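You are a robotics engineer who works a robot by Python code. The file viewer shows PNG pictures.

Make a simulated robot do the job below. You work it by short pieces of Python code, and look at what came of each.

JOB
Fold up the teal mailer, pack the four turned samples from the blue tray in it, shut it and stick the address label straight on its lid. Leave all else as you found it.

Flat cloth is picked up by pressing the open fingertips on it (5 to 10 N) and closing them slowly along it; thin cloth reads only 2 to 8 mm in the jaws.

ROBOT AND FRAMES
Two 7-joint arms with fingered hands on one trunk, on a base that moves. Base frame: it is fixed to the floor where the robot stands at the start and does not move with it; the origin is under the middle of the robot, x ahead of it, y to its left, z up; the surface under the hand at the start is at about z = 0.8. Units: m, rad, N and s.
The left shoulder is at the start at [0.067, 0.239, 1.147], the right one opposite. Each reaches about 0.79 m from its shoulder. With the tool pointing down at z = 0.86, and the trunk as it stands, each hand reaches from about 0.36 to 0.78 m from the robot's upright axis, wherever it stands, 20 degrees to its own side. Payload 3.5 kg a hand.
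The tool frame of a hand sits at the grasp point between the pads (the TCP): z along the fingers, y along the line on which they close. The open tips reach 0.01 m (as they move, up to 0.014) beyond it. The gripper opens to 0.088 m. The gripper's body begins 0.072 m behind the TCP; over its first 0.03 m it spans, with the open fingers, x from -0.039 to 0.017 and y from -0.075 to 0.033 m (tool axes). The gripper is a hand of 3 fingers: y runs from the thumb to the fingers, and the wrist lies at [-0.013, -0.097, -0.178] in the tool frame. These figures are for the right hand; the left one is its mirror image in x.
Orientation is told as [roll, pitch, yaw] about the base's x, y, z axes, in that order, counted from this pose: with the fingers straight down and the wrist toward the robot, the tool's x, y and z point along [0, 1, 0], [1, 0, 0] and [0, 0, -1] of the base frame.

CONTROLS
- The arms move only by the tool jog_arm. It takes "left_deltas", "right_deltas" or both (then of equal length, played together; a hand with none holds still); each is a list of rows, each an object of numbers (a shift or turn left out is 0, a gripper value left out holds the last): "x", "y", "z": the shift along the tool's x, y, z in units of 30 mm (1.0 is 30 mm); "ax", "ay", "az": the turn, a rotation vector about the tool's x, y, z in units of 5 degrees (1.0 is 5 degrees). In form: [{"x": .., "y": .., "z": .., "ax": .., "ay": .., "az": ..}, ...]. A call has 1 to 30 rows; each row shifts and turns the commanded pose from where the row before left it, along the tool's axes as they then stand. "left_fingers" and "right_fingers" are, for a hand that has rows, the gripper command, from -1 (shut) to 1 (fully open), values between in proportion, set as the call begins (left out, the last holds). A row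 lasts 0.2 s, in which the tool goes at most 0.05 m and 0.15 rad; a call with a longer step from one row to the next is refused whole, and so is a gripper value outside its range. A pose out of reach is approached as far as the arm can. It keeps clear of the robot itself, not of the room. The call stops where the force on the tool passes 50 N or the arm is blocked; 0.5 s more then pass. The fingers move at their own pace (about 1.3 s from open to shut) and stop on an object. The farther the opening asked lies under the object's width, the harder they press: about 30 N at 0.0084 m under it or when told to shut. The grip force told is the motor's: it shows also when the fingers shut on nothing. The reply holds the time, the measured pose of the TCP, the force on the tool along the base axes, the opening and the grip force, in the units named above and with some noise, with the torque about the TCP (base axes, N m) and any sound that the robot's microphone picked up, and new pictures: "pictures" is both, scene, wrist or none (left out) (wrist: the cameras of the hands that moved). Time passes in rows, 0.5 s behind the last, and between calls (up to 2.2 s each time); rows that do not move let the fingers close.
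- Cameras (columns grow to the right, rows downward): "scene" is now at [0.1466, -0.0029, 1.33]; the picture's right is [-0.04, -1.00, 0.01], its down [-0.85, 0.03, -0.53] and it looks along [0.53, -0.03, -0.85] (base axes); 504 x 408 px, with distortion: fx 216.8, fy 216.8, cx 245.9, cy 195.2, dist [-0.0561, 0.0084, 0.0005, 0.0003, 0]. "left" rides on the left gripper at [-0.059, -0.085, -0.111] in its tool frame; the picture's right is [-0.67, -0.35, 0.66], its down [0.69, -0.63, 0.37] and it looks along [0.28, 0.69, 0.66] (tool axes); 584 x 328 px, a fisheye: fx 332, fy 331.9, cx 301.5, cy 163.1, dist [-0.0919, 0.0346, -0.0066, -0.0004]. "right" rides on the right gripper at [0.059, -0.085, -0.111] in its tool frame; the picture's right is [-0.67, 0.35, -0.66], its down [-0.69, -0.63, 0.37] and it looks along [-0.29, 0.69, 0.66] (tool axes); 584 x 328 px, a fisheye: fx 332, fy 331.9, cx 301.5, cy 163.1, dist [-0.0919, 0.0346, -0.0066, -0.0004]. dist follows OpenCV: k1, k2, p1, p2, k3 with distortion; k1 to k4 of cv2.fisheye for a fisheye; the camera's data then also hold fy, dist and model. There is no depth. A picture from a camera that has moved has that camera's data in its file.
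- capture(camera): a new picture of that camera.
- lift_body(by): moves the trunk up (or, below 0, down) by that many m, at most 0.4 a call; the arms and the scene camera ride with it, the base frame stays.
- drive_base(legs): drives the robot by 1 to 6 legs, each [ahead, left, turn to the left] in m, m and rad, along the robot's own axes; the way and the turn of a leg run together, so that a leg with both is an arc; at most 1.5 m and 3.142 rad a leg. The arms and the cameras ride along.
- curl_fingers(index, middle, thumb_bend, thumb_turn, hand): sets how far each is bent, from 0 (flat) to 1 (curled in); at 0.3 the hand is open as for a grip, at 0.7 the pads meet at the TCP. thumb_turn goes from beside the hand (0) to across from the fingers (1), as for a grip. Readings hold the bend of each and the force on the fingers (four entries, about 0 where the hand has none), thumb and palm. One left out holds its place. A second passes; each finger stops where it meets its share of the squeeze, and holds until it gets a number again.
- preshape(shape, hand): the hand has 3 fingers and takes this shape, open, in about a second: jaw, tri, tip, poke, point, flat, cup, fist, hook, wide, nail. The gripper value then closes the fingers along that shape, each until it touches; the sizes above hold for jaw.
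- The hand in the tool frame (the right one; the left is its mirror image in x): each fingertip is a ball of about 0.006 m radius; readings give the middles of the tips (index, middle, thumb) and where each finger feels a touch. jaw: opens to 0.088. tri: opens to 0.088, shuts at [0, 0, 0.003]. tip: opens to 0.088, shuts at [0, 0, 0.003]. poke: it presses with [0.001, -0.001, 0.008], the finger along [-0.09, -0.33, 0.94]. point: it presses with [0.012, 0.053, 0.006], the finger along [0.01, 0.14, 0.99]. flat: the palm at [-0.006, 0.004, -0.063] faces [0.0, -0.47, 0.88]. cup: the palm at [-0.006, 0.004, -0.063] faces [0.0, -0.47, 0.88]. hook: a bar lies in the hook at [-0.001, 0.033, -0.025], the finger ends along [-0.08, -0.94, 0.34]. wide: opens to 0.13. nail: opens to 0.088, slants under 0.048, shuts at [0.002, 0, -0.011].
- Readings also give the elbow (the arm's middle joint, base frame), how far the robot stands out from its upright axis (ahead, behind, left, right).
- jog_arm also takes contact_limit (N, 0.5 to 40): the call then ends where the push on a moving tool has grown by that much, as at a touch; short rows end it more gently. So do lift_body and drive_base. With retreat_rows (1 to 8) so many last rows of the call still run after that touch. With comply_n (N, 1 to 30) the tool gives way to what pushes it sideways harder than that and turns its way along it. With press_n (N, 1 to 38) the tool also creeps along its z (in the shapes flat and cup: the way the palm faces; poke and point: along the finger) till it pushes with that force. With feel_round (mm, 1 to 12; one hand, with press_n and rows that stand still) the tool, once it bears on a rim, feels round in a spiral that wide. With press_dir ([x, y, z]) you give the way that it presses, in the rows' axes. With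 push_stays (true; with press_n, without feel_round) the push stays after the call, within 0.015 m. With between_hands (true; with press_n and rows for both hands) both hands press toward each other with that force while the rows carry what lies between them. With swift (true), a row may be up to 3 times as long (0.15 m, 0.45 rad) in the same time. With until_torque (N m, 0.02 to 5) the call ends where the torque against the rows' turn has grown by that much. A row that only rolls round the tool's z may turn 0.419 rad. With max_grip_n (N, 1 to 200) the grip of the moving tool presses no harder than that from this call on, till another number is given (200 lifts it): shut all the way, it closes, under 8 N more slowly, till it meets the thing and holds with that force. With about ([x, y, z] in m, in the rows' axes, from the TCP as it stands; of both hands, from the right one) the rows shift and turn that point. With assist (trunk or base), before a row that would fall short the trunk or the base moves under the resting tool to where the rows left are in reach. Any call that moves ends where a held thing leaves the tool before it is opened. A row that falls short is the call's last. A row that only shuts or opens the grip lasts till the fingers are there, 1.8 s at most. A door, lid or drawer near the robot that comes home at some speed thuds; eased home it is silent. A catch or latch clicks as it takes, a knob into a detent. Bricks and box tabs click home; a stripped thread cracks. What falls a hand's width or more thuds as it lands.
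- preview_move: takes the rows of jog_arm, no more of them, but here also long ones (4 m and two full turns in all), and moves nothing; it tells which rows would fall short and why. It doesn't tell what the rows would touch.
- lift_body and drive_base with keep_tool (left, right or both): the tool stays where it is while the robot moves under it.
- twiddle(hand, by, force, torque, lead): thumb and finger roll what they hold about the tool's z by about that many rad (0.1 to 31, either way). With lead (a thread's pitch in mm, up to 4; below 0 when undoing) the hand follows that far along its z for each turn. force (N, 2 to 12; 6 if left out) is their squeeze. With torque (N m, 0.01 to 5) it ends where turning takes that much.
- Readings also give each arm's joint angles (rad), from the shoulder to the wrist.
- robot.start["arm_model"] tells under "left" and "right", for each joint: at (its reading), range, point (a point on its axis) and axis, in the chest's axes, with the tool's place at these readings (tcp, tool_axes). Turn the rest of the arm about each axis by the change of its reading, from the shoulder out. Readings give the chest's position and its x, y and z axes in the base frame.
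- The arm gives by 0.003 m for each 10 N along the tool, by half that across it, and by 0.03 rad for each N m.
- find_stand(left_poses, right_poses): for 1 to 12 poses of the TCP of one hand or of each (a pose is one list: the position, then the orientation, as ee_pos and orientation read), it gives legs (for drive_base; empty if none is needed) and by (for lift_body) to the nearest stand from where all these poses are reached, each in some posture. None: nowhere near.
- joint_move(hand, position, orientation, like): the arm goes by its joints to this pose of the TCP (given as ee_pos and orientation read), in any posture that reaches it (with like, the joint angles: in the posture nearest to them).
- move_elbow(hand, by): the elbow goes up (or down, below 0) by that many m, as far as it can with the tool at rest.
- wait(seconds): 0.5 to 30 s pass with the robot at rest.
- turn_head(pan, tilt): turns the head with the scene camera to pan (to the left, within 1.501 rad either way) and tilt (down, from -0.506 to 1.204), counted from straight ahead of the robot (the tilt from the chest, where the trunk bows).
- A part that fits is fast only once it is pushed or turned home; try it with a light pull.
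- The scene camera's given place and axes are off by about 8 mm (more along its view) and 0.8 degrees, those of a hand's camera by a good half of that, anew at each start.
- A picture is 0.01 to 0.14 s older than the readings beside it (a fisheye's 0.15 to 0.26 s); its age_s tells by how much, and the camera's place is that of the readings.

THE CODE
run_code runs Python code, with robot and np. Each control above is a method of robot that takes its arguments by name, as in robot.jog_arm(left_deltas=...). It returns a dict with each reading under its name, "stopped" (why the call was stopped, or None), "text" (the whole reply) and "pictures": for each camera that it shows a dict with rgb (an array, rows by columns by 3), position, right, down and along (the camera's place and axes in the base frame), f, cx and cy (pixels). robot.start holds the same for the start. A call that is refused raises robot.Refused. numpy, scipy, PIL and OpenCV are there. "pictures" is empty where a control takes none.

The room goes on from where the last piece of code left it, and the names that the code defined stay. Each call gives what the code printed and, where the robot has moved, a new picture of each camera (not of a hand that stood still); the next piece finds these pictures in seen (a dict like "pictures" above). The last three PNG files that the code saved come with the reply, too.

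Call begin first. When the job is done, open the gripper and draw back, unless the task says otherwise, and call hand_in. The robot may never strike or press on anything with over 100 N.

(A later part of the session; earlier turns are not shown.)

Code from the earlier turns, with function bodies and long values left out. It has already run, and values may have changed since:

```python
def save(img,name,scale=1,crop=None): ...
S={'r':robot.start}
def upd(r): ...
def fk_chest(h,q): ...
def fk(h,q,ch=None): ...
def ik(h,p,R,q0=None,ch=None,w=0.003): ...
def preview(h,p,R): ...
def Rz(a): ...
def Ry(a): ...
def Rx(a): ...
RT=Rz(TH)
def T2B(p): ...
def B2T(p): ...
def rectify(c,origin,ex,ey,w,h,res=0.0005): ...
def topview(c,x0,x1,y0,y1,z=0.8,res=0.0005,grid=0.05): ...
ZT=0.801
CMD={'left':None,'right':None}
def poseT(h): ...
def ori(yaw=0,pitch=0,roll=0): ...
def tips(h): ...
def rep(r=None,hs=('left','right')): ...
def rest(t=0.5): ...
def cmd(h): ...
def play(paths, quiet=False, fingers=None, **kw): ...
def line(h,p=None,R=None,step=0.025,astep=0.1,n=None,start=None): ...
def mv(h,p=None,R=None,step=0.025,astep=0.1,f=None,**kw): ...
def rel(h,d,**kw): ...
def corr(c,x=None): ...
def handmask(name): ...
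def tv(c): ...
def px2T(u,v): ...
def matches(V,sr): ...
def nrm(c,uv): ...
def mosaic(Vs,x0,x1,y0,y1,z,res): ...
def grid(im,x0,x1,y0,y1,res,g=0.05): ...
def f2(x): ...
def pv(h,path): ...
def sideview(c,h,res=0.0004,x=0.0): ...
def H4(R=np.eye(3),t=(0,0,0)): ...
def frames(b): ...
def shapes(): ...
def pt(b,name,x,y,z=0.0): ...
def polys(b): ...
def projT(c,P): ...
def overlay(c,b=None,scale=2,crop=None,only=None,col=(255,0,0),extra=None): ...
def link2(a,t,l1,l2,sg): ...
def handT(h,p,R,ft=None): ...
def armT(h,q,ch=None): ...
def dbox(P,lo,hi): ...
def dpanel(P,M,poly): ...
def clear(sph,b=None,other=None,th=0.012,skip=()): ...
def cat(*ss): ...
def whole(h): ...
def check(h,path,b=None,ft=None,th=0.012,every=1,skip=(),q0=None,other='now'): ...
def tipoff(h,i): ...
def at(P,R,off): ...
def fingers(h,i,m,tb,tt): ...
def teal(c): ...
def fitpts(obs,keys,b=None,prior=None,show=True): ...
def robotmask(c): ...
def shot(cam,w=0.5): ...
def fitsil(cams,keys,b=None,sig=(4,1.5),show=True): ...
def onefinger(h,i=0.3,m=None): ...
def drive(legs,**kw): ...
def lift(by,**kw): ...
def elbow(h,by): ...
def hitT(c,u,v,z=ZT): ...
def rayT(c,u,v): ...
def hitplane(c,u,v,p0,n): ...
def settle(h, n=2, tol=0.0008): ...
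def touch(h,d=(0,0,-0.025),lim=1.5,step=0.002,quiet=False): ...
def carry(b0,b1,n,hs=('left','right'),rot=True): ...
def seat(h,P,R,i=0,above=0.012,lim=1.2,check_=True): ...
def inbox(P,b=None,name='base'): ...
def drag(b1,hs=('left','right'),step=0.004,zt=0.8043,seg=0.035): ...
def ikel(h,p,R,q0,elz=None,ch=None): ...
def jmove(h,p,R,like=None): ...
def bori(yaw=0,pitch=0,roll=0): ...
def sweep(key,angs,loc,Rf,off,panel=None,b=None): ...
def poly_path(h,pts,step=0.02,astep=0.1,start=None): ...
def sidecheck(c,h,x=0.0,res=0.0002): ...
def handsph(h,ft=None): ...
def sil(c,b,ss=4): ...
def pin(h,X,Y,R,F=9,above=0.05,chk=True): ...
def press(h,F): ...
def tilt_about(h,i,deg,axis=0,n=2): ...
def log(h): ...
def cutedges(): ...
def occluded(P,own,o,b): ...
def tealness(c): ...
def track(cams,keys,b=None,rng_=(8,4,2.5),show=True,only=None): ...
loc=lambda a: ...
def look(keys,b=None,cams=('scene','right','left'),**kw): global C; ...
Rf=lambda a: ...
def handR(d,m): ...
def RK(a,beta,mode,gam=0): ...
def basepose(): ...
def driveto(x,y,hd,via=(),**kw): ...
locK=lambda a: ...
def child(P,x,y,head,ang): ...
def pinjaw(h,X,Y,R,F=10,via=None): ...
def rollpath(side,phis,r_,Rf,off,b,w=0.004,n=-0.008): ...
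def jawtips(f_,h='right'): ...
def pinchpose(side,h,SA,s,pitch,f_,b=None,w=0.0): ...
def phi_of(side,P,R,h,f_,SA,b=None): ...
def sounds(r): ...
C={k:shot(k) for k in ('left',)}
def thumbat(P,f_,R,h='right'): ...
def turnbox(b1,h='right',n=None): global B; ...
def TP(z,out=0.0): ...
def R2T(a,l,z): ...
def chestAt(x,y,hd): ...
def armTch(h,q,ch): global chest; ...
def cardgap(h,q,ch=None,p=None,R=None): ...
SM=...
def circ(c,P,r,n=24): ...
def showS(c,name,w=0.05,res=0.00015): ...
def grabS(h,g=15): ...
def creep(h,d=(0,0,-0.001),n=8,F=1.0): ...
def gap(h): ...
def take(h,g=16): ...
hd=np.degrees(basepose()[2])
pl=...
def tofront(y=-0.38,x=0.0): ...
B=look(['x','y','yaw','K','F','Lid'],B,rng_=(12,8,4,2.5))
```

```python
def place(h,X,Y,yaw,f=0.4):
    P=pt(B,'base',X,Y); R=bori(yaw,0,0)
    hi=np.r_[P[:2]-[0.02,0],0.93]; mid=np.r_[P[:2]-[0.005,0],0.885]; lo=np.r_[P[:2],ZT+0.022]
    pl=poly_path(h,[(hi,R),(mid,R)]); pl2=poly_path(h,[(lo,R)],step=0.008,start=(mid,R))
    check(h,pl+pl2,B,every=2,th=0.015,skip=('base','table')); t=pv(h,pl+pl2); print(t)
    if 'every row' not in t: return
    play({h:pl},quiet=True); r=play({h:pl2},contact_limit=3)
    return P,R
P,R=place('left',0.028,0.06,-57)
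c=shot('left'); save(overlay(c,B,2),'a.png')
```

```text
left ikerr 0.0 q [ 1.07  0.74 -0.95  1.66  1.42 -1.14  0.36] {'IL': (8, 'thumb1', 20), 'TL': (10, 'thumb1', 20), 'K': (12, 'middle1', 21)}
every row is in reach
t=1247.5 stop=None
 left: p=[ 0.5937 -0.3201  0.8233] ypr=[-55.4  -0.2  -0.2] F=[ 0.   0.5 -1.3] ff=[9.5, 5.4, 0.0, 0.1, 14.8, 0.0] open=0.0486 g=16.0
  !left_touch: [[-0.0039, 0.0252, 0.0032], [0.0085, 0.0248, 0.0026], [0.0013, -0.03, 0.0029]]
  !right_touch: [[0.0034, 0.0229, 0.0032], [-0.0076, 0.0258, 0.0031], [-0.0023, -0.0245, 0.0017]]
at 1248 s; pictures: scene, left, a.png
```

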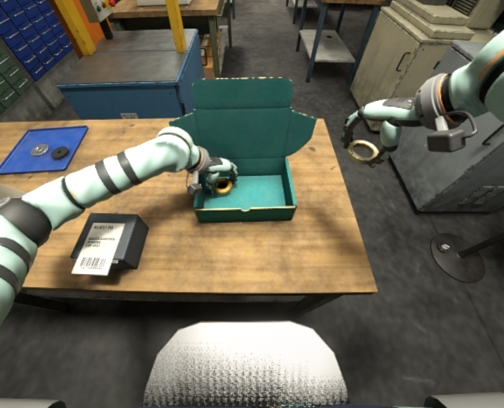

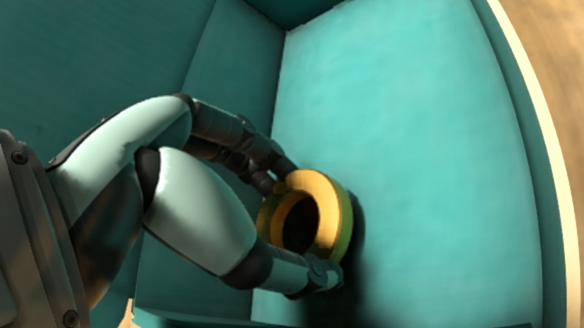

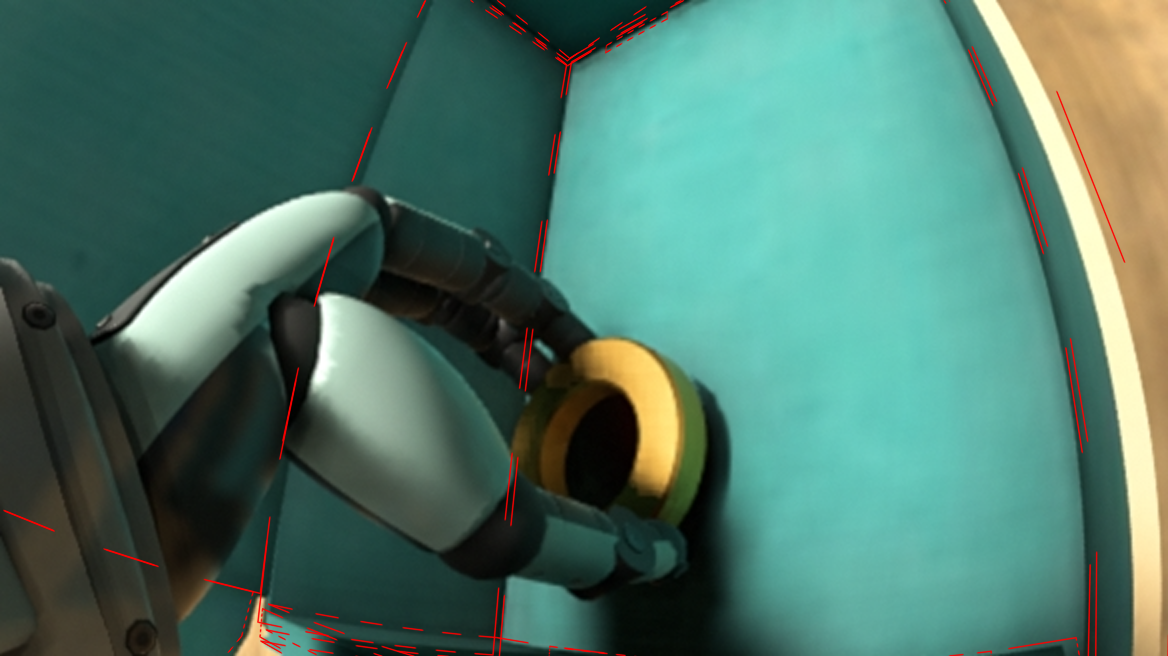

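```python
def setdown(h,f=0.4):
    p,R=cmd(h)
    r=mv(h,np.r_[p[:2],ZT+0.009],step=0.002,contact_limit=3.0,quiet=True); rest(); rep(hs=(h,))
    p,R=cmd(h); play({h:[(p+[0,0,0.0005],R)]*4},fingers={h:f},quiet=True); rep(hs=(h,))
    r=mv(h,np.r_[p[:2]-[0.004,0],0.89],step=0.008,contact_limit=4,quiet=True)
    mv(h,np.r_[p[:2]-[0.025,0],0.93],quiet=True)
setdown('left',0.4)
c=shot('left'); save(overlay(c,B,1.5),'a.png')
mv('left',R2T(0.42,0.2,1.05),ori(-30,0,0),quiet=True)
P,R=place('right',0.028,-0.06,57)
```

```text
t=1250.1 stop=stopped in row 7 (left hand): the force on the tool changed by as much as was asked; the commanded pose now lies on the row's line, as far along as the tool got
 left: p=[ 0.5922 -0.3213  0.8139] ypr=[-55.4  -0.2  -0.2] F=[-1.1  0.3 -1.2] ff=[9.9, 5.8, 0.1, 0.0, 15.2, 0.0] open=0.0487 g=15.5
  !left_touch: [[-0.0038, 0.0251, 0.0032], [0.0076, 0.0246, 0.0035], [0.0008, -0.03, 0.0033]]
  !right_touch: [[0.0044, 0.0234, 0.0029], [-0.0089, 0.026, 0.0032], [0.0007, -0.0239, 0.0022]]
t=1250.6 stop=None
 left: p=[ 0.5923 -0.3211  0.8139] ypr=[-55.4  -0.2  -0.2] F=[-0.3 -0.5 -0.5] ff=[9.7, 5.8, 0.1, 0.0, 15.3, 0.1] open=0.0487 g=16.5
  !left_touch: [[-0.0036, 0.0252, 0.0031], [0.0088, 0.0249, 0.0027], [0.0006, -0.0303, 0.0027]]
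  !right_touch: [[0.0037, 0.0224, 0.0033], [-0.0086, 0.0261, 0.0029], [0.0001, -0.0238, 0.0021]]
t=1252.5 stop=None
 left: p=[ 0.5924 -0.321   0.8142] ypr=[-55.4  -0.2  -0.2] F=[ 0.2  0.3 -0.2] ff=[0.0, 0.0, 0.0, 0.0, 0.0, 0.0] open=0.0622 g=0.1
  !right_touch: [[0.0027, 0.0234, 0.0038], [-0.0088, 0.0264, 0.0028], [-0.0015, -0.0241, 0.002]]
right ikerr 0.0 q [ 1.13  0.78 -1.05  1.64  1.48 -1.04  0.29] {'TR': (9, 'thumb1', 20), 'IR': (8, 'thumb1', 20), 'K': (12, 'middle1', 21)}
every row is in reach
t=1266.0 stop=None
 right: p=[ 0.5957 -0.4392  0.8225] ypr=[58.4 -0.1 -0.3] F=[-0.1  0.4  0.6] ff=[6.4, 6.5, 0.0, 0.2, 13.1, 0.0] open=0.0406 g=16.0
  !right_touch: [[0.004, 0.0231, 0.0032], [-0.0091, 0.026, 0.0035], [-0.0008, -0.0239, 0.0031]]
at 1266 s; pictures: scene, right, left, a.png
```

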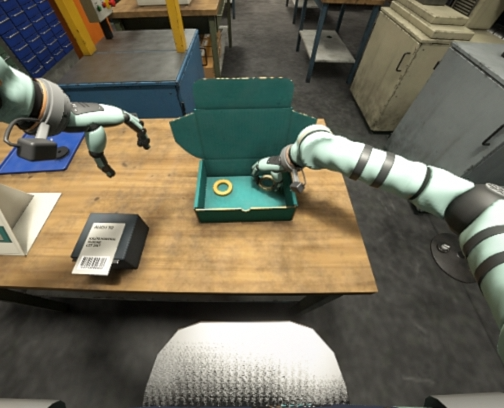

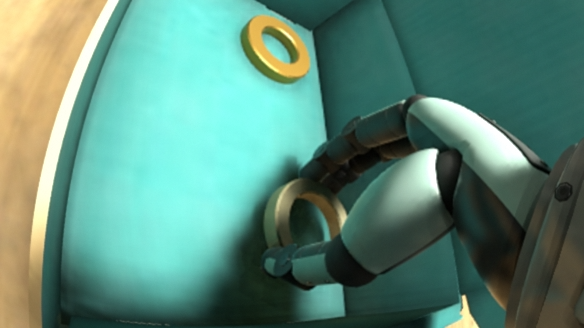

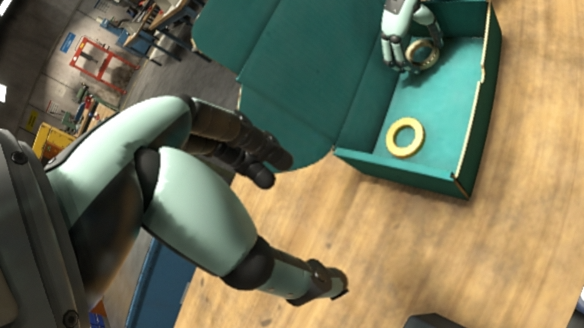

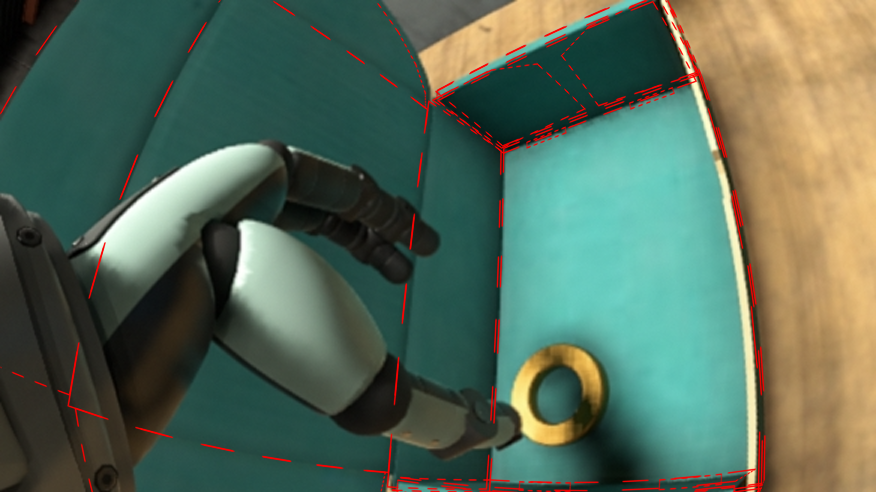

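```python
setdown('right',0.4)
mv('right',R2T(0.43,-0.2,1.05),ori(30,0,0),quiet=True)
c=shot('scene'); save(topview(corr(c),0.45,0.7,-0.53,-0.23,ZT+0.012,0.0005,0.05),'a.png')
lift(0.10)
def totray(x,y=0.945):
    driveto(-0.11,0.65,0,via=[(-0.11,basepose()[1],0)])
    driveto(0.40,1.03,-45,via=[(-0.04,0.80,-45)])
    driveto(x,y,-90,via=[(0.55,1.03,-90),(x,1.01,-90)])
rep(); print(gap('left'),gap('right'))
```

```text
t=1268.1 stop=stopped in row 7 (right hand): the force on the tool changed by as much as was asked; the commanded pose now lies on the row's line, as far along as the tool got
 right: p=[ 0.5957 -0.4396  0.8132] ypr=[58.4 -0.1 -0.3] F=[-0.1  0.4 -0.4] ff=[6.3, 6.9, 0.0, 0.0, 13.2, 0.0] open=0.0406 g=15.6
  !right_touch: [[0.0041, 0.0219, 0.0027], [-0.0088, 0.0265, 0.0031], [-0.0013, -0.0243, 0.003]]
t=1268.6 stop=None
 right: p=[ 0.5957 -0.4392  0.813 ] ypr=[58.4 -0.1 -0.3] F=[ 1.4 -0.7  0.7] ff=[6.3, 7.7, 0.0, 0.0, 13.6, 0.0] open=0.041 g=15.6
  !right_touch: [[0.0033, 0.0223, 0.004], [-0.0092, 0.027, 0.0037], [-0.0009, -0.0239, 0.0031]]
t=1270.3 stop=None
 right: p=[ 0.5957 -0.4397  0.8134] ypr=[58.4 -0.1 -0.3] F=[-0.1  0.   0.3] ff=[0.1, 0.0, 0.1, 0.1, 0.0, 0.0] open=0.0633 g=0.1
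chest [ 0.0528 -0.3817  1.2264] [0.9579, 0.2796, -0.0659] None
t=1279.2 stop=None
 left: p=[ 0.4816 -0.1815  1.1472] ypr=[-30.4   0.7  -0.2] F=[ 0.5 -0.2  0.7] ff=[0.1, 0.0, 0.1, 0.0, 0.0, 0.0] open=0.0622 g=0.1
 right: p=[ 0.4921 -0.5837  1.1489] ypr=[29.8  0.5  0.1] F=[-0.1 -0.4 -0.3] ff=[0.0, 0.0, 0.0, 0.0, 0.0, 0.0] open=0.0633 g=0.1
{} {}
at 1279 s; pictures: scene, right, left, a.png
```

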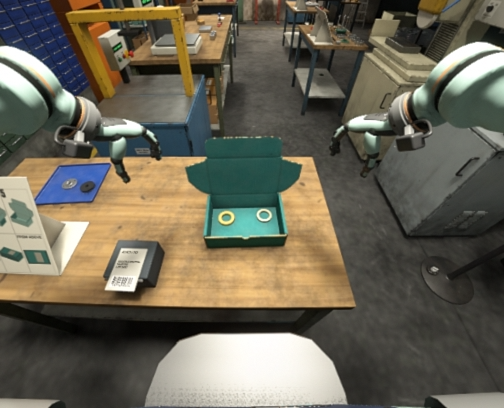

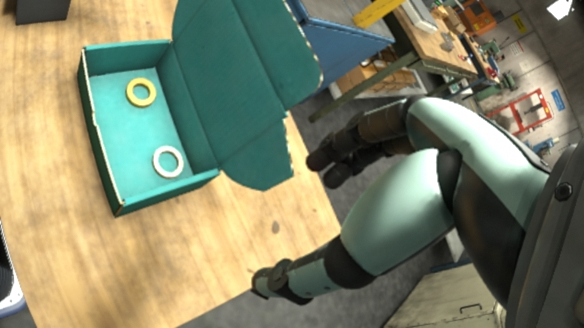

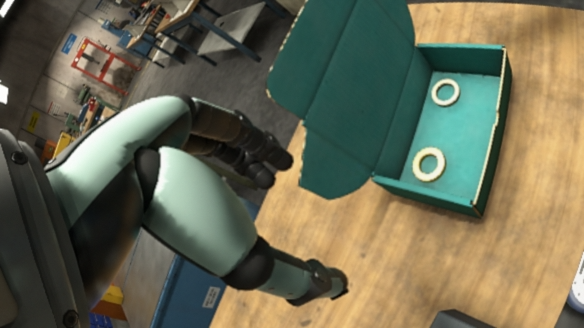

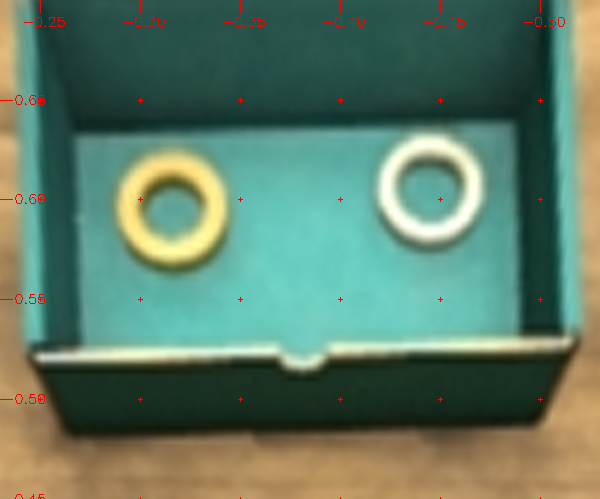

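```python
totray(0.70,0.96); driveto(0.70,0.96,-120)
x,y,z,d=SM['black']
pl=poly_path('left',[(np.array([0.76,0.33,1.0]),ori(-145,0,0)),(np.array([x,y,ZT+0.08]),ori(-150,0,0)),(np.array([x,y,ZT+0.035]),ori(-150,0,0))])
check('left',pl,B,every=2,th=0.06,skip=('table','tray')); t=pv('left',pl); print(t)
if 'every row' in t: play({'left':pl},fingers={'left':0.65})
c=shot('left'); save(showS(c,'black'),'a.png')
```

```text
base [-0.104   0.6514] -0.4 None
base [0.4052 1.037 ] -45.2 None
base [0.7022 0.9576] -88.8 None
base [0.7075 0.9644] -119.6 None
left ikerr 0.0001 q [ 0.84  0.86 -0.81  0.79  1.93 -0.89 -0.55] {}
every row is in reach
t=1307.3 stop=None
 left: p=[0.7444 0.2476 0.8341] ypr=[-149.8   -0.2   -0.3] F=[ 0.2  0.4 -0.4] ff=[0.0, 0.1, 0.1, 0.0, 0.1, 0.1] open=0.0724 g=0.2
at 1308 s; pictures: scene, right, left, a.png
```

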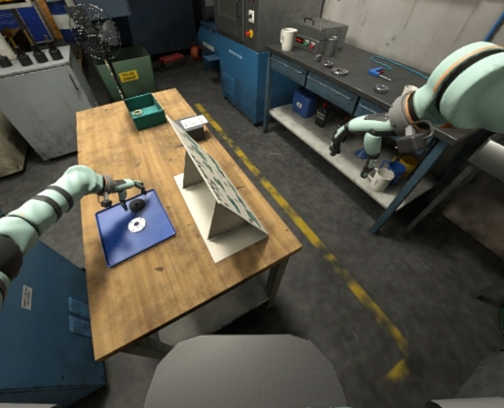

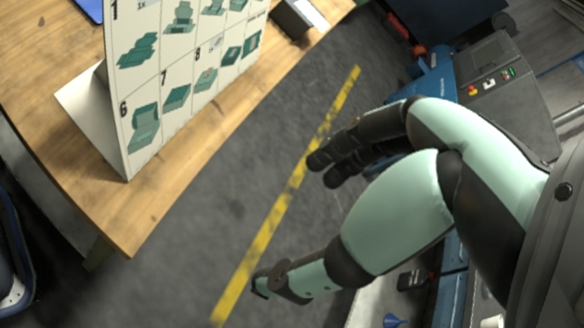

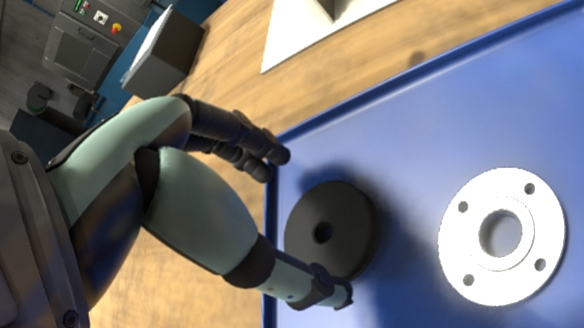

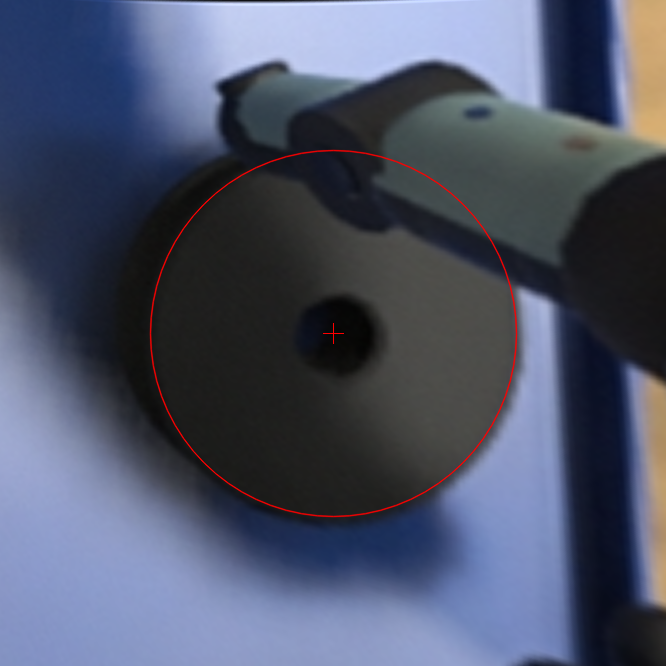

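```python
mv('left',(0.745,0.2465,ZT+0.025),step=0.005,quiet=True)
mv('left',(0.745,0.2465,ZT+0.0165),step=0.002,contact_limit=4)
take('left')
```

```text
t=1310.3 stop=None
 left: p=[0.7432 0.2458 0.8182] ypr=[-149.8   -0.2   -0.3] F=[ 0.9 -0.5  0.2] ff=[0.0, 0.0, 0.0, 0.1, 0.0, 0.0] open=0.0724 g=0.1
creep 6 [0.7422 0.2461 0.0128] [0.0099 0.0103 0.0096] [0.1, 1.8, 0.0, 0.0, 0.0, 0.0]
t=1315.5 stop=None
 left: p=[0.742  0.2461 0.8137] ypr=[-149.7   -0.2   -0.3] F=[1.6 0.6 4.5] ff=[13.4, 6.1, 0.0, 0.0, 18.0, 0.1] open=0.0452 g=15.8
  !left_touch: [[-0.0061, 0.0282, 0.0024], [0.0077, 0.0264, 0.004], [-0.0007, -0.0296, 0.0014]]
t=1317.8 stop=None
 left: p=[0.7411 0.2467 0.8414] ypr=[-149.8   -0.2   -0.3] F=[ 0.  -0.9 -2.3] ff=[11.7, 5.4, 0.1, 0.1, 15.6, 0.1] open=0.0453 g=16.1
  !left_touch: [[-0.0045, 0.0253, 0.0009], [0.0093, 0.0262, 0.0023], [0.0006, -0.0285, -0.001]]
at 1318 s; pictures: scene, left
```

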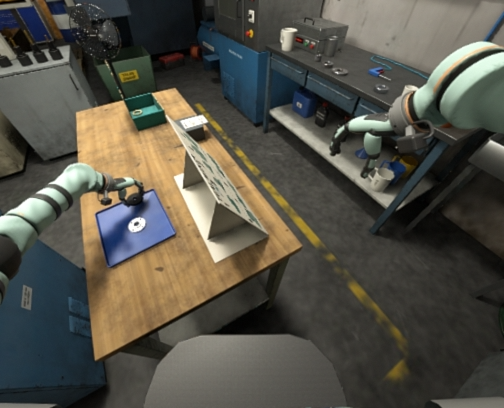

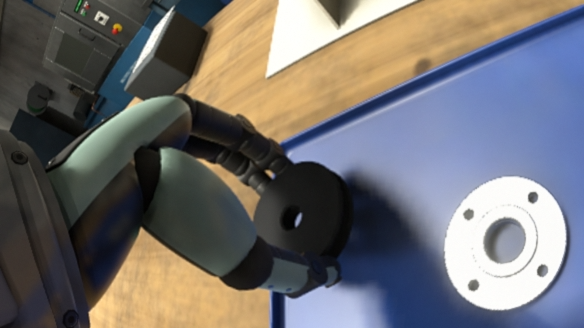

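```python
hd=np.degrees(basepose()[2])
pl=poly_path('left',[(np.array([0.75,0.27,0.92]),ori(-150,0,0)),(np.array([0.75,0.42,1.1]),ori(-150,0,0)),(R2T(0.42,0.24,1.15),ori(hd-30,0,0))])
check('left',pl,B,every=2,th=0.06,skip=('table','tray')); t=pv('left',pl); print(t)
play({'left':pl})
print(gap('left'),gap('right'))
driveto(1.05,0.945,-90,via=[(0.70,0.96,-90)])
x,y,z,d=SM['flange']
mv('right',(0.80,0.40,1.0),ori(-95,0,0),f=0.75,quiet=True); print(gap('right'))
mv('right',(x,y,0.90),ori(-95,0,0),quiet=True); mv('right',(x,y,ZT+0.035),step=0.01); print(gap('right'))
c=shot('right'); save(showS(c,'flange'),'a.png')
```

```text
left ikerr 0.0 q [ 1.11  1.61 -0.73  2.24  1.94 -1.28  0.84] {}
every row is in reach
t=1322.8 stop=None
 left: p=[0.7079 0.4811 1.1509] ypr=[-149.7   -0.1    0.1] F=[ 0.3  0.4 -1.9] ff=[12.3, 5.8, 0.0, 0.1, 15.8, 0.0] open=0.0454 g=16.0
  !left_touch: [[-0.0046, 0.0255, 0.0002], [0.0092, 0.0261, 0.0026], [-0.0007, -0.0286, 0.0008]]
{} {}
base [1.0421 0.9437] -90.2 None
{}
t=1333.2 stop=None
 right: p=[0.7632 0.3327 0.8379] ypr=[-94.8   0.1   0.1] F=[ 0.4 -0.4 -0.6] ff=[0.0, 0.0, 0.0, 0.0, 0.0, 0.1] open=0.0774 g=0.1
  !left_touch: [[-0.0046, 0.0254, 0.0009], [0.0078, 0.0268, 0.0029], [-0.0004, -0.0277, 0.0006]]
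{'card3': (45, 'fore')}
at 1334 s; pictures: scene, right, left, a.png
```

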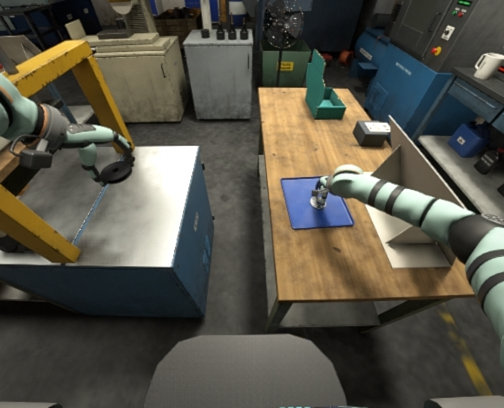

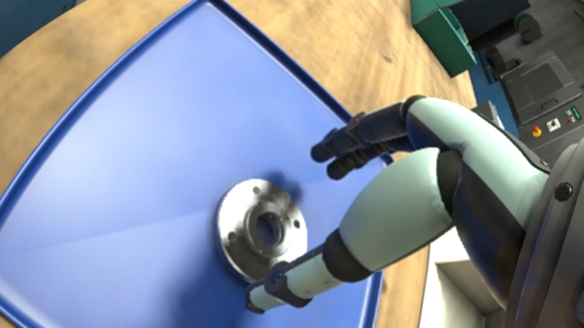

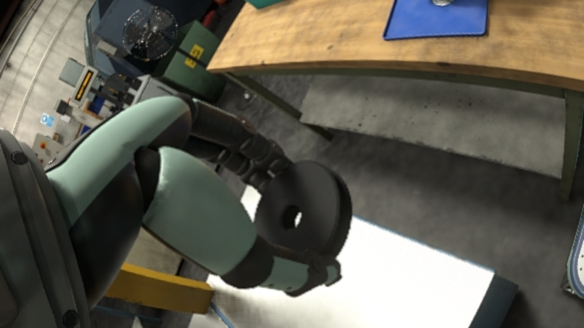

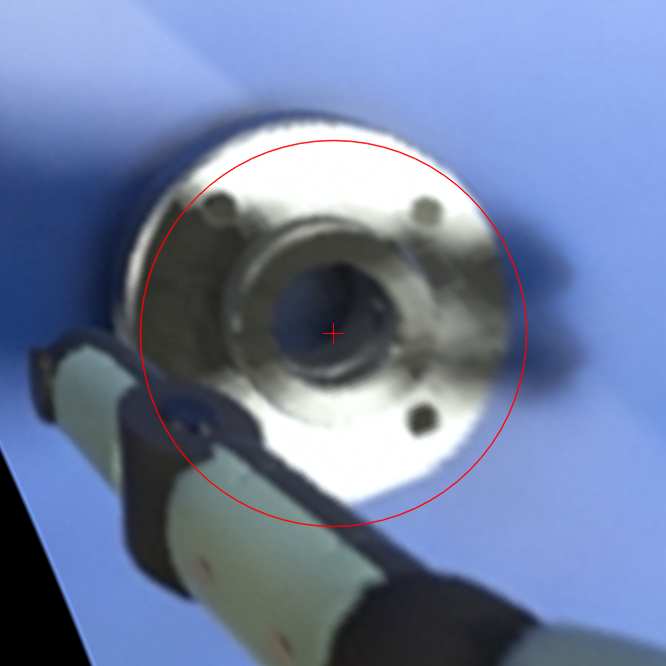

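```python
mv('right',(0.7675,0.337,ZT+0.025),step=0.005,quiet=True)
mv('right',(0.7675,0.337,ZT+0.0145),step=0.002,contact_limit=4)
take('right',14); print(gap('right'))
```

```text
t=1336.3 stop=None
 right: p=[0.7656 0.3364 0.8158] ypr=[-94.8   0.1   0. ] F=[ 0.   0.  -0.3] ff=[0.1, 0.0, 0.0, 0.1, 0.0, 0.0] open=0.0774 g=0.0
  !left_touch: [[-0.0047, 0.0263, 0.0007], [0.0094, 0.0263, 0.0022], [-0.0002, -0.0277, 0.0006]]
creep 3 [0.7661 0.3361 0.0143] [0.0113 0.0111 0.0116] [0.0, 1.1, 0.1, 0.0, 0.0, 0.0]
t=1340.9 stop=None
 right: p=[0.7671 0.336  0.8179] ypr=[-94.9  -0.1   0.1] F=[ 0.3 -1.4 10.4] ff=[11.1, 6.3, 0.1, 0.0, 16.2, 0.0] open=0.0408 g=14.3
  !left_touch: [[-0.0052, 0.0257, 0.0013], [0.0088, 0.0258, 0.002], [-0.0001, -0.0277, -0.0008]]
  !right_touch: [[0.0025, 0.0263, 0.0092], [-0.0071, 0.0264, 0.009], [-0.0031, -0.0301, 0.0085]]
t=1342.3 stop=stopped in row 5 (right hand): the held thing left the tool; the commanded pose is now the measured one
 right: p=[0.767  0.3375 0.8275] ypr=[-94.9   0.1   0.1] F=[-0.1  0.2 -0.4] ff=[0.0, 0.0, 0.0, 0.1, 0.0, 0.0] open=0.0323 g=0.0
  !left_touch: [[-0.0042, 0.026, 0.0005], [0.0087, 0.0264, 0.0024], [-0.0001, -0.0274, 0.0005]]
t=1342.8 stop=None
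 right: p=[0.767  0.3376 0.8275] ypr=[-94.9   0.1   0.1] F=[-0.   0.3  0. ] ff=[0.0, 0.0, 0.1, 0.0, 0.0, 0.1] open=0.0334 g=0.1
  !left_touch: [[-0.0054, 0.0263, 0.0007], [0.0091, 0.0264, 0.0025], [-0.0002, -0.0287, 0.0002]]
{'card3': (46, 'fore')}
at 1343 s; pictures: scene, right
```

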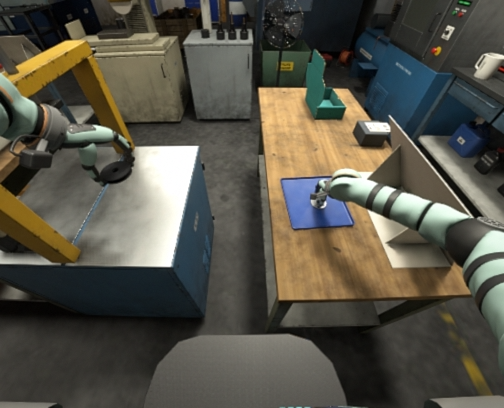

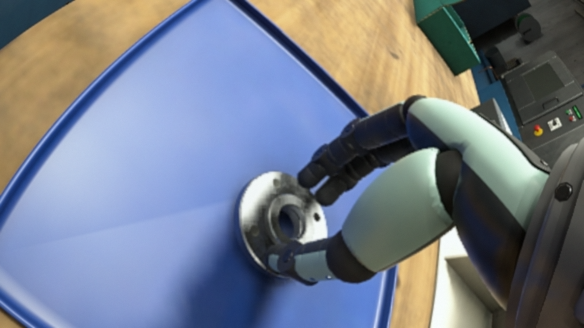

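```python
mv('right',(0.7675,0.337,ZT+0.032),ori(-95,0,0),step=0.005,f=0.65,quiet=True); rest(1.0)
SM['flange']=[0.7675,0.337,0.011,0.057]
c=shot('right'); save(showS(c,'flange'),'a.png'); save(c['rgb'],'b.png',4,(190,140,360,310)); rep(hs=('right',))
```

```text
t=1345.3 stop=None
 right: p=[0.7678 0.3359 0.8322] ypr=[-94.9   0.1   0.1] F=[ 0.3 -0.4 -0.8] ff=[0.1, 0.1, 0.0, 0.0, 0.0, 0.1] open=0.0753 g=0.1
  !left_touch: [[-0.0044, 0.0261, 0.0009], [0.0083, 0.0266, 0.0025], [0.0003, -0.0278, 0.0006]]
at 1345 s; pictures: scene, right, a.png, b.png
```

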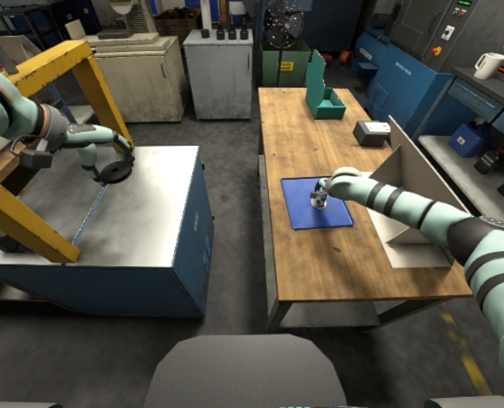

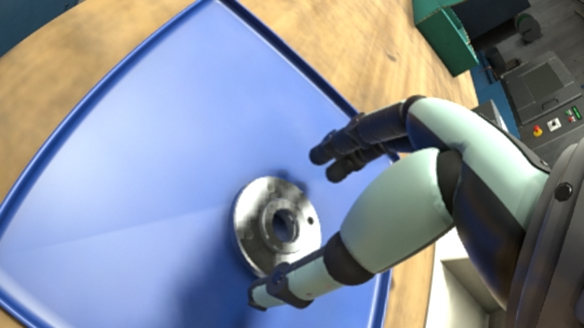

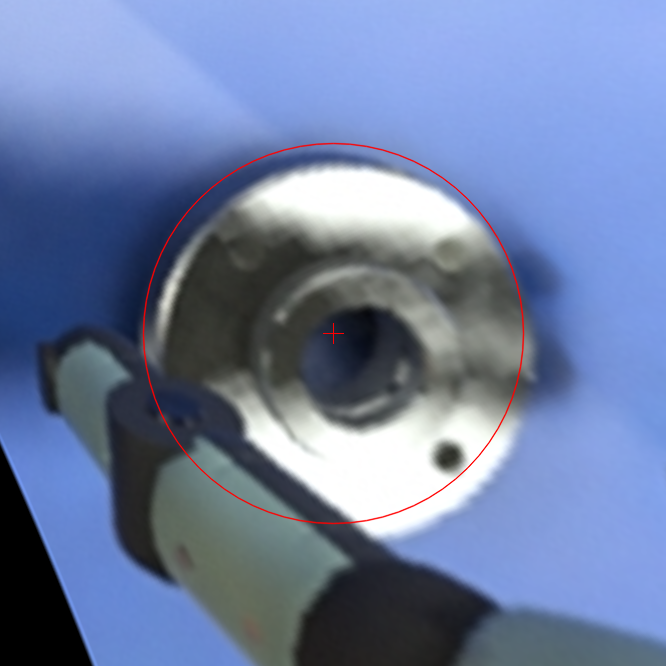

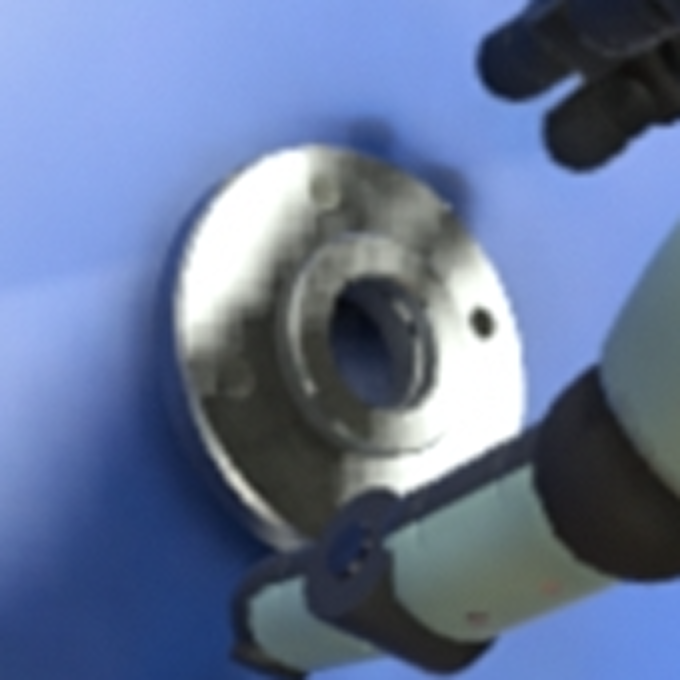

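```python
mv('right',(0.766,0.3355,ZT+0.0155),step=0.003,contact_limit=4,quiet=True)
creep('right',F=4.5,n=8)
for i in range(3):
    ff=S['r']['right_finger forces']; tot=ff[0]+ff[1]+ff[4]
    if ff[4]<0.3*tot: tilt_about('right',1,-0.5)
    elif ff[0]+ff[1]<0.3*tot: tilt_about('right',2,0.5)
    else: break
rest(); rep(hs=('right',)); print(tips('right').round(4))
```

```text
creep 5 [0.7644 0.3343 0.0122] [0.0087 0.0097 0.0091] [0.0, 4.6, 0.0, 0.0, 0.1, 0.0]
t=1353.5 stop=None
 right: p=[0.765  0.3346 0.8133] ypr=[-94.8  -0.9  -0.3] F=[ 0.1 -0.   7.4] ff=[0.0, 2.4, 0.0, 0.1, 4.9, 0.0] open=0.0715 g=1.3
  !left_touch: [[-0.0046, 0.0263, 0.0012], [0.0077, 0.0256, 0.0027], [-0.0002, -0.0279, -0.0001]]
  !right_touch: [-, [-0.0072, 0.0428, 0.0101], [0.0026, -0.046, 0.0085]]
[[0.7666 0.2917 0.8105]
 [0.7522 0.2946 0.8109]
 [0.7681 0.3767 0.8101]]
at 1354 s; pictures: scene, right
```

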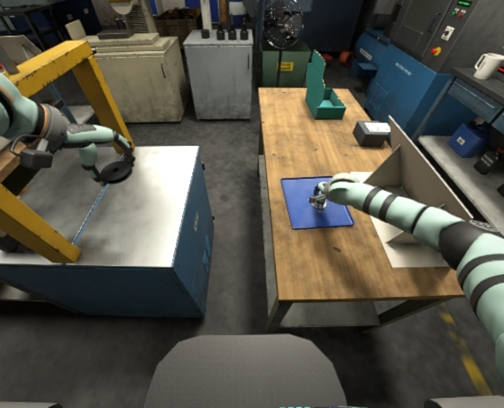

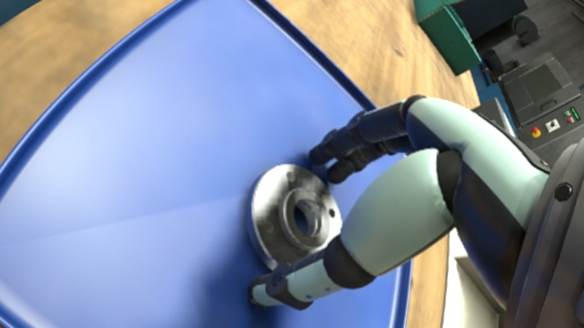

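```python
p,R=cmd('right'); p=p+[0,0,0.0005]
play({'right':[(p,R)]*6},fingers={'right':-0.2},max_grip_n=8,quiet=True); rest(); rep(hs=('right',)); print(tips('right').round(4))
r=rel('right',(0,0,0.012),step=0.003,quiet=True); rest(); rep(hs=('right',))
c=shot('right',0); save(c['rgb'],'b.png',4,(190,140,360,310))
```

```text
t=1355.6 stop=None
 right: p=[0.7659 0.3348 0.8149] ypr=[-95.1  -0.3   0. ] F=[-0.5  1.6  8.3] ff=[3.7, 1.7, 0.1, 0.1, 9.2, 0.1] open=0.0579 g=8.7
  !left_touch: [[-0.0052, 0.0261, 0.0011], [0.0087, 0.0258, 0.0019], [0.0005, -0.0278, 0.0]]
  !right_touch: [[0.0069, 0.032, 0.0072], [-0.0096, 0.0273, 0.0044], [0.0015, -0.0348, 0.008]]
[[0.7686 0.3023 0.8122]
 [0.753  0.3035 0.8127]
 [0.7687 0.3688 0.8117]]
t=1357.5 stop=stopped in row 5 (right hand): the held thing left the tool; the commanded pose is now the measured one
 right: p=[0.7642 0.3357 0.8216] ypr=[-95.1  -0.5  -0.2] F=[-0.3 -0.6  0.4] ff=[0.0, 0.0, 0.0, 0.0, 0.1, 0.0] open=0.0358 g=0.0
  !left_touch: [[-0.0049, 0.0262, 0.0013], [0.0086, 0.0263, 0.0021], [-0.001, -0.0283, 0.0005]]
t=1358.0 stop=None
 right: p=[0.7643 0.3359 0.8217] ypr=[-95.1  -0.5  -0.2] F=[-0.1  0.5 -0.1] ff=[0.1, 0.0, 0.0, 0.0, 0.1, 0.1] open=0.0355 g=0.0
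  !left_touch: [[-0.005, 0.0268, 0.0015], [0.0083, 0.0262, 0.0025], [-0.0005, -0.0281, 0.0001]]
at 1358 s; pictures: scene, right, b.png
```

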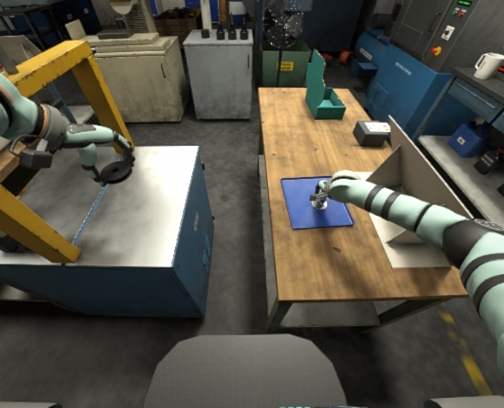

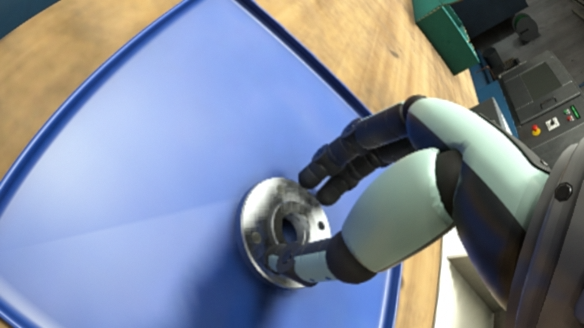

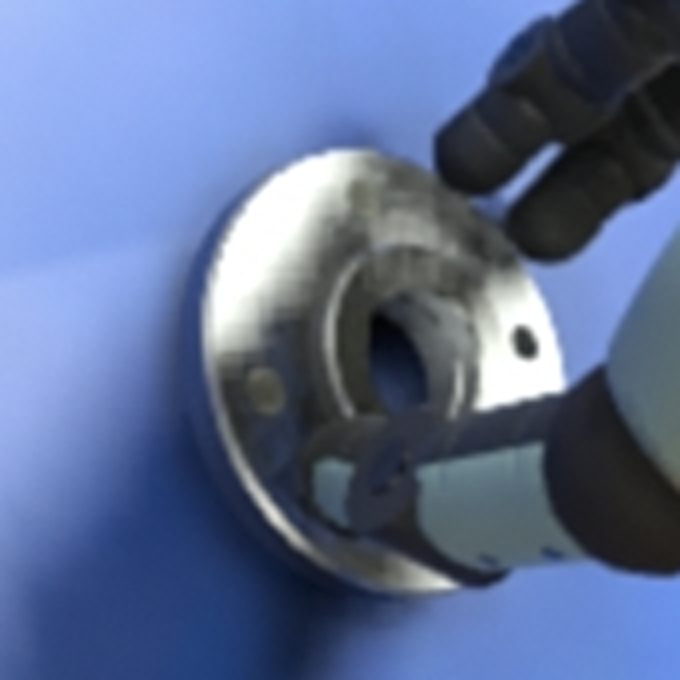

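```python
mv('right',(0.766,0.3355,ZT+0.05),ori(-93,0,0),step=0.008,quiet=True)
upd(robot.preshape(shape='nail',hand='right')); CMD['right']=None
p,R=cmd('right'); play({'right':[(p,R)]*5},fingers={'right':-0.05},max_grip_n=20,quiet=True); rest()
print(S['r']['right_fingertips'],S['r']['right_opening'],S['r']['right_bend'])
mv('right',(0.766,0.3355,ZT+0.022),ori(-93,0,0),step=0.005,quiet=True)
SM['flange']=[0.766,0.3355,0.008,0.057]
c=shot('right'); save(showS(c,'flange'),'a.png'); save(c['rgb'],'b.png',4,(190,140,380,320)); rep(hs=('right',)); print(tips('right').round(4))
```

```text
[[-0.0004, 0.0275, -0.0091], [-0.0074, -0.0036, -0.0397], [0.0004, -0.0282, -0.0116]] 0.0414 [0.58, 0.93, 0.38, 1.0]
t=1365.0 stop=None
 right: p=[0.7662 0.3335 0.8226] ypr=[-93.    0.2   0.1] F=[0.  0.1 0. ] ff=[0.1, 0.0, 0.0, 0.0, 0.0, 0.1] open=0.0414 g=0.0
  !left_touch: [[-0.0051, 0.0257, 0.0012], [0.0077, 0.0261, 0.0026], [-0.0002, -0.0273, -0.0006]]
[[0.7643 0.3061 0.8316]
 [0.7589 0.3374 0.8623]
 [0.7681 0.3616 0.8343]]
at 1365 s; pictures: scene, right, a.png, b.png
```

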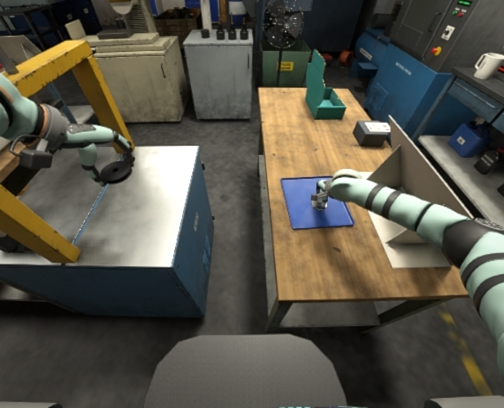

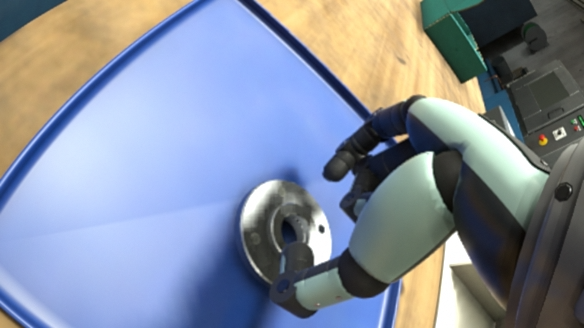

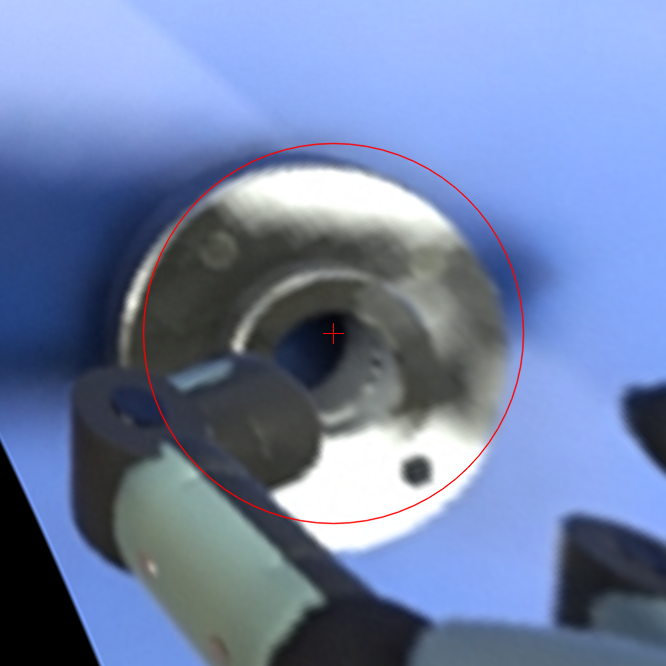

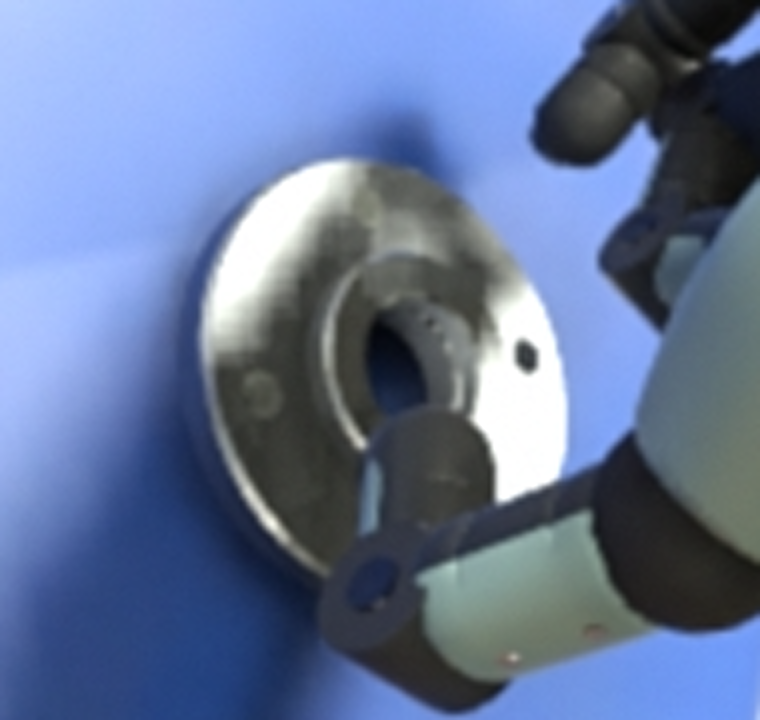

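```python
def midtip(h): 
    t=tips(h); return (t[0]+t[2])/2
tgt=np.array([0.7628,0.3378])
p,R=cmd('right'); play({'right':[(p,R)]*4},fingers={'right':-0.12},quiet=True)
mv('right',np.r_[0.7626,0.339,ZT+0.010],step=0.003,quiet=True)
for i in range(2):
    m=np.mean([ (rest(),midtip('right'))[1] for k in range(2)],0); e=tgt-m[:2]; print(m.round(4),S['r']['right_opening'])
    if np.abs(e).max()>0.0008: rel('right',(e[0],e[1],0),quiet=True)
p,R=cmd('right'); r=play({'right':[(p,R)]*8},press_n=3,quiet=True); rep(hs=('right',)); print(tips('right').round(4))
c=shot('right',0); save(c['rgb'],'b.png',4,(190,140,380,320))
```

```text
[0.7608 0.3373 0.8209] 0.0397
[0.765  0.3386 0.8226] 0.0397
t=1372.2 stop=None
 right: p=[0.762  0.3372 0.8058] ypr=[-92.9   0.1   0.2] F=[ 0.2 -1.4  1.9] ff=[2.6, 0.0, 0.0, 0.0, 0.1, 0.1] open=0.0397 g=0.1
  !left_touch: [[-0.0055, 0.0259, 0.0014], [0.0076, 0.0256, 0.0019], [0.0013, -0.0275, 0.0]]
  !right_touch: [[0.0035, 0.023, -0.0045], -, -]
[[0.7621 0.3118 0.8165]
 [0.7546 0.3411 0.8455]
 [0.7642 0.3627 0.8167]]
at 1372 s; pictures: scene, right, b.png
```

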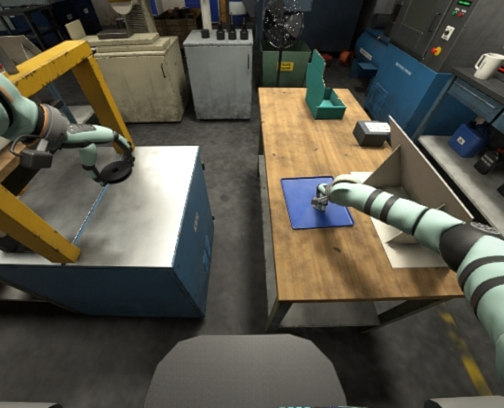

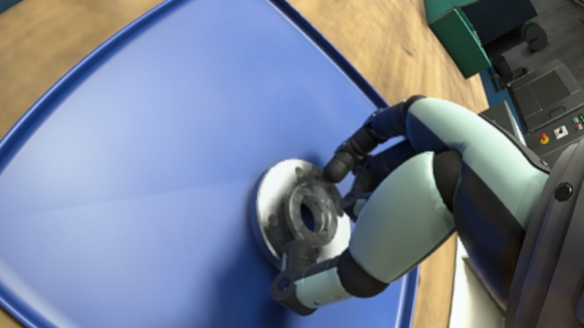

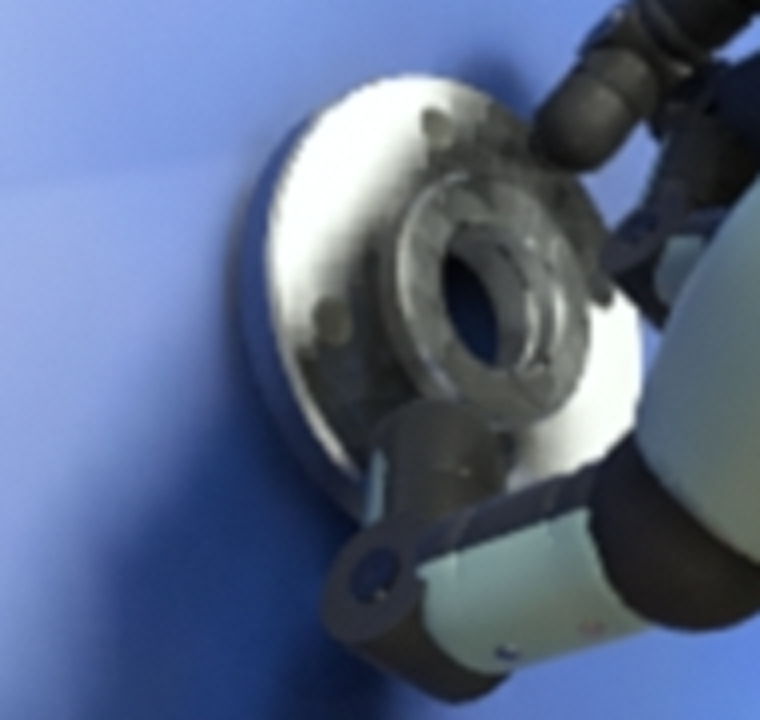

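```python
p,R=cmd('right'); r=play({'right':[(p,R)]*8},fingers={'right':-1},press_n=3,max_grip_n=5,quiet=True); rep(hs=('right',)); print(tips('right').round(4))
rest(1.0); rep(hs=('right',))
c=shot('right',0); save(c['rgb'],'b.png',4,(190,140,380,320))
```

```text
t=1374.4 stop=None
 right: p=[0.7621 0.3388 0.8076] ypr=[-93.    0.2   0.2] F=[-1.5 -0.4  3.3] ff=[5.6, 0.1, 0.1, 0.0, 6.1, 0.0] open=0.0249 g=4.7
  !left_touch: [[-0.0049, 0.0267, 0.0012], [0.0084, 0.0255, 0.0021], [-0.0009, -0.0275, 0.0002]]
  !right_touch: [[0.0013, 0.0138, -0.007], -, [0.0001, -0.0157, -0.0067]]
[[0.7629 0.3211 0.8178]
 [0.7536 0.3421 0.8546]
 [0.7645 0.3589 0.8181]]
t=1375.4 stop=None
 right: p=[0.7621 0.3388 0.8076] ypr=[-93.    0.2   0.2] F=[-1.   0.8  3.7] ff=[5.8, 0.1, 0.0, 0.0, 6.1, 0.0] open=0.0245 g=5.0
  !left_touch: [[-0.0055, 0.0267, 0.0009], [0.0076, 0.0256, 0.0019], [-0.001, -0.0274, -0.0001]]
  !right_touch: [[0.0001, 0.0135, -0.0066], -, [-0.0001, -0.0164, -0.006]]
at 1375 s; pictures: scene, right, b.png
```

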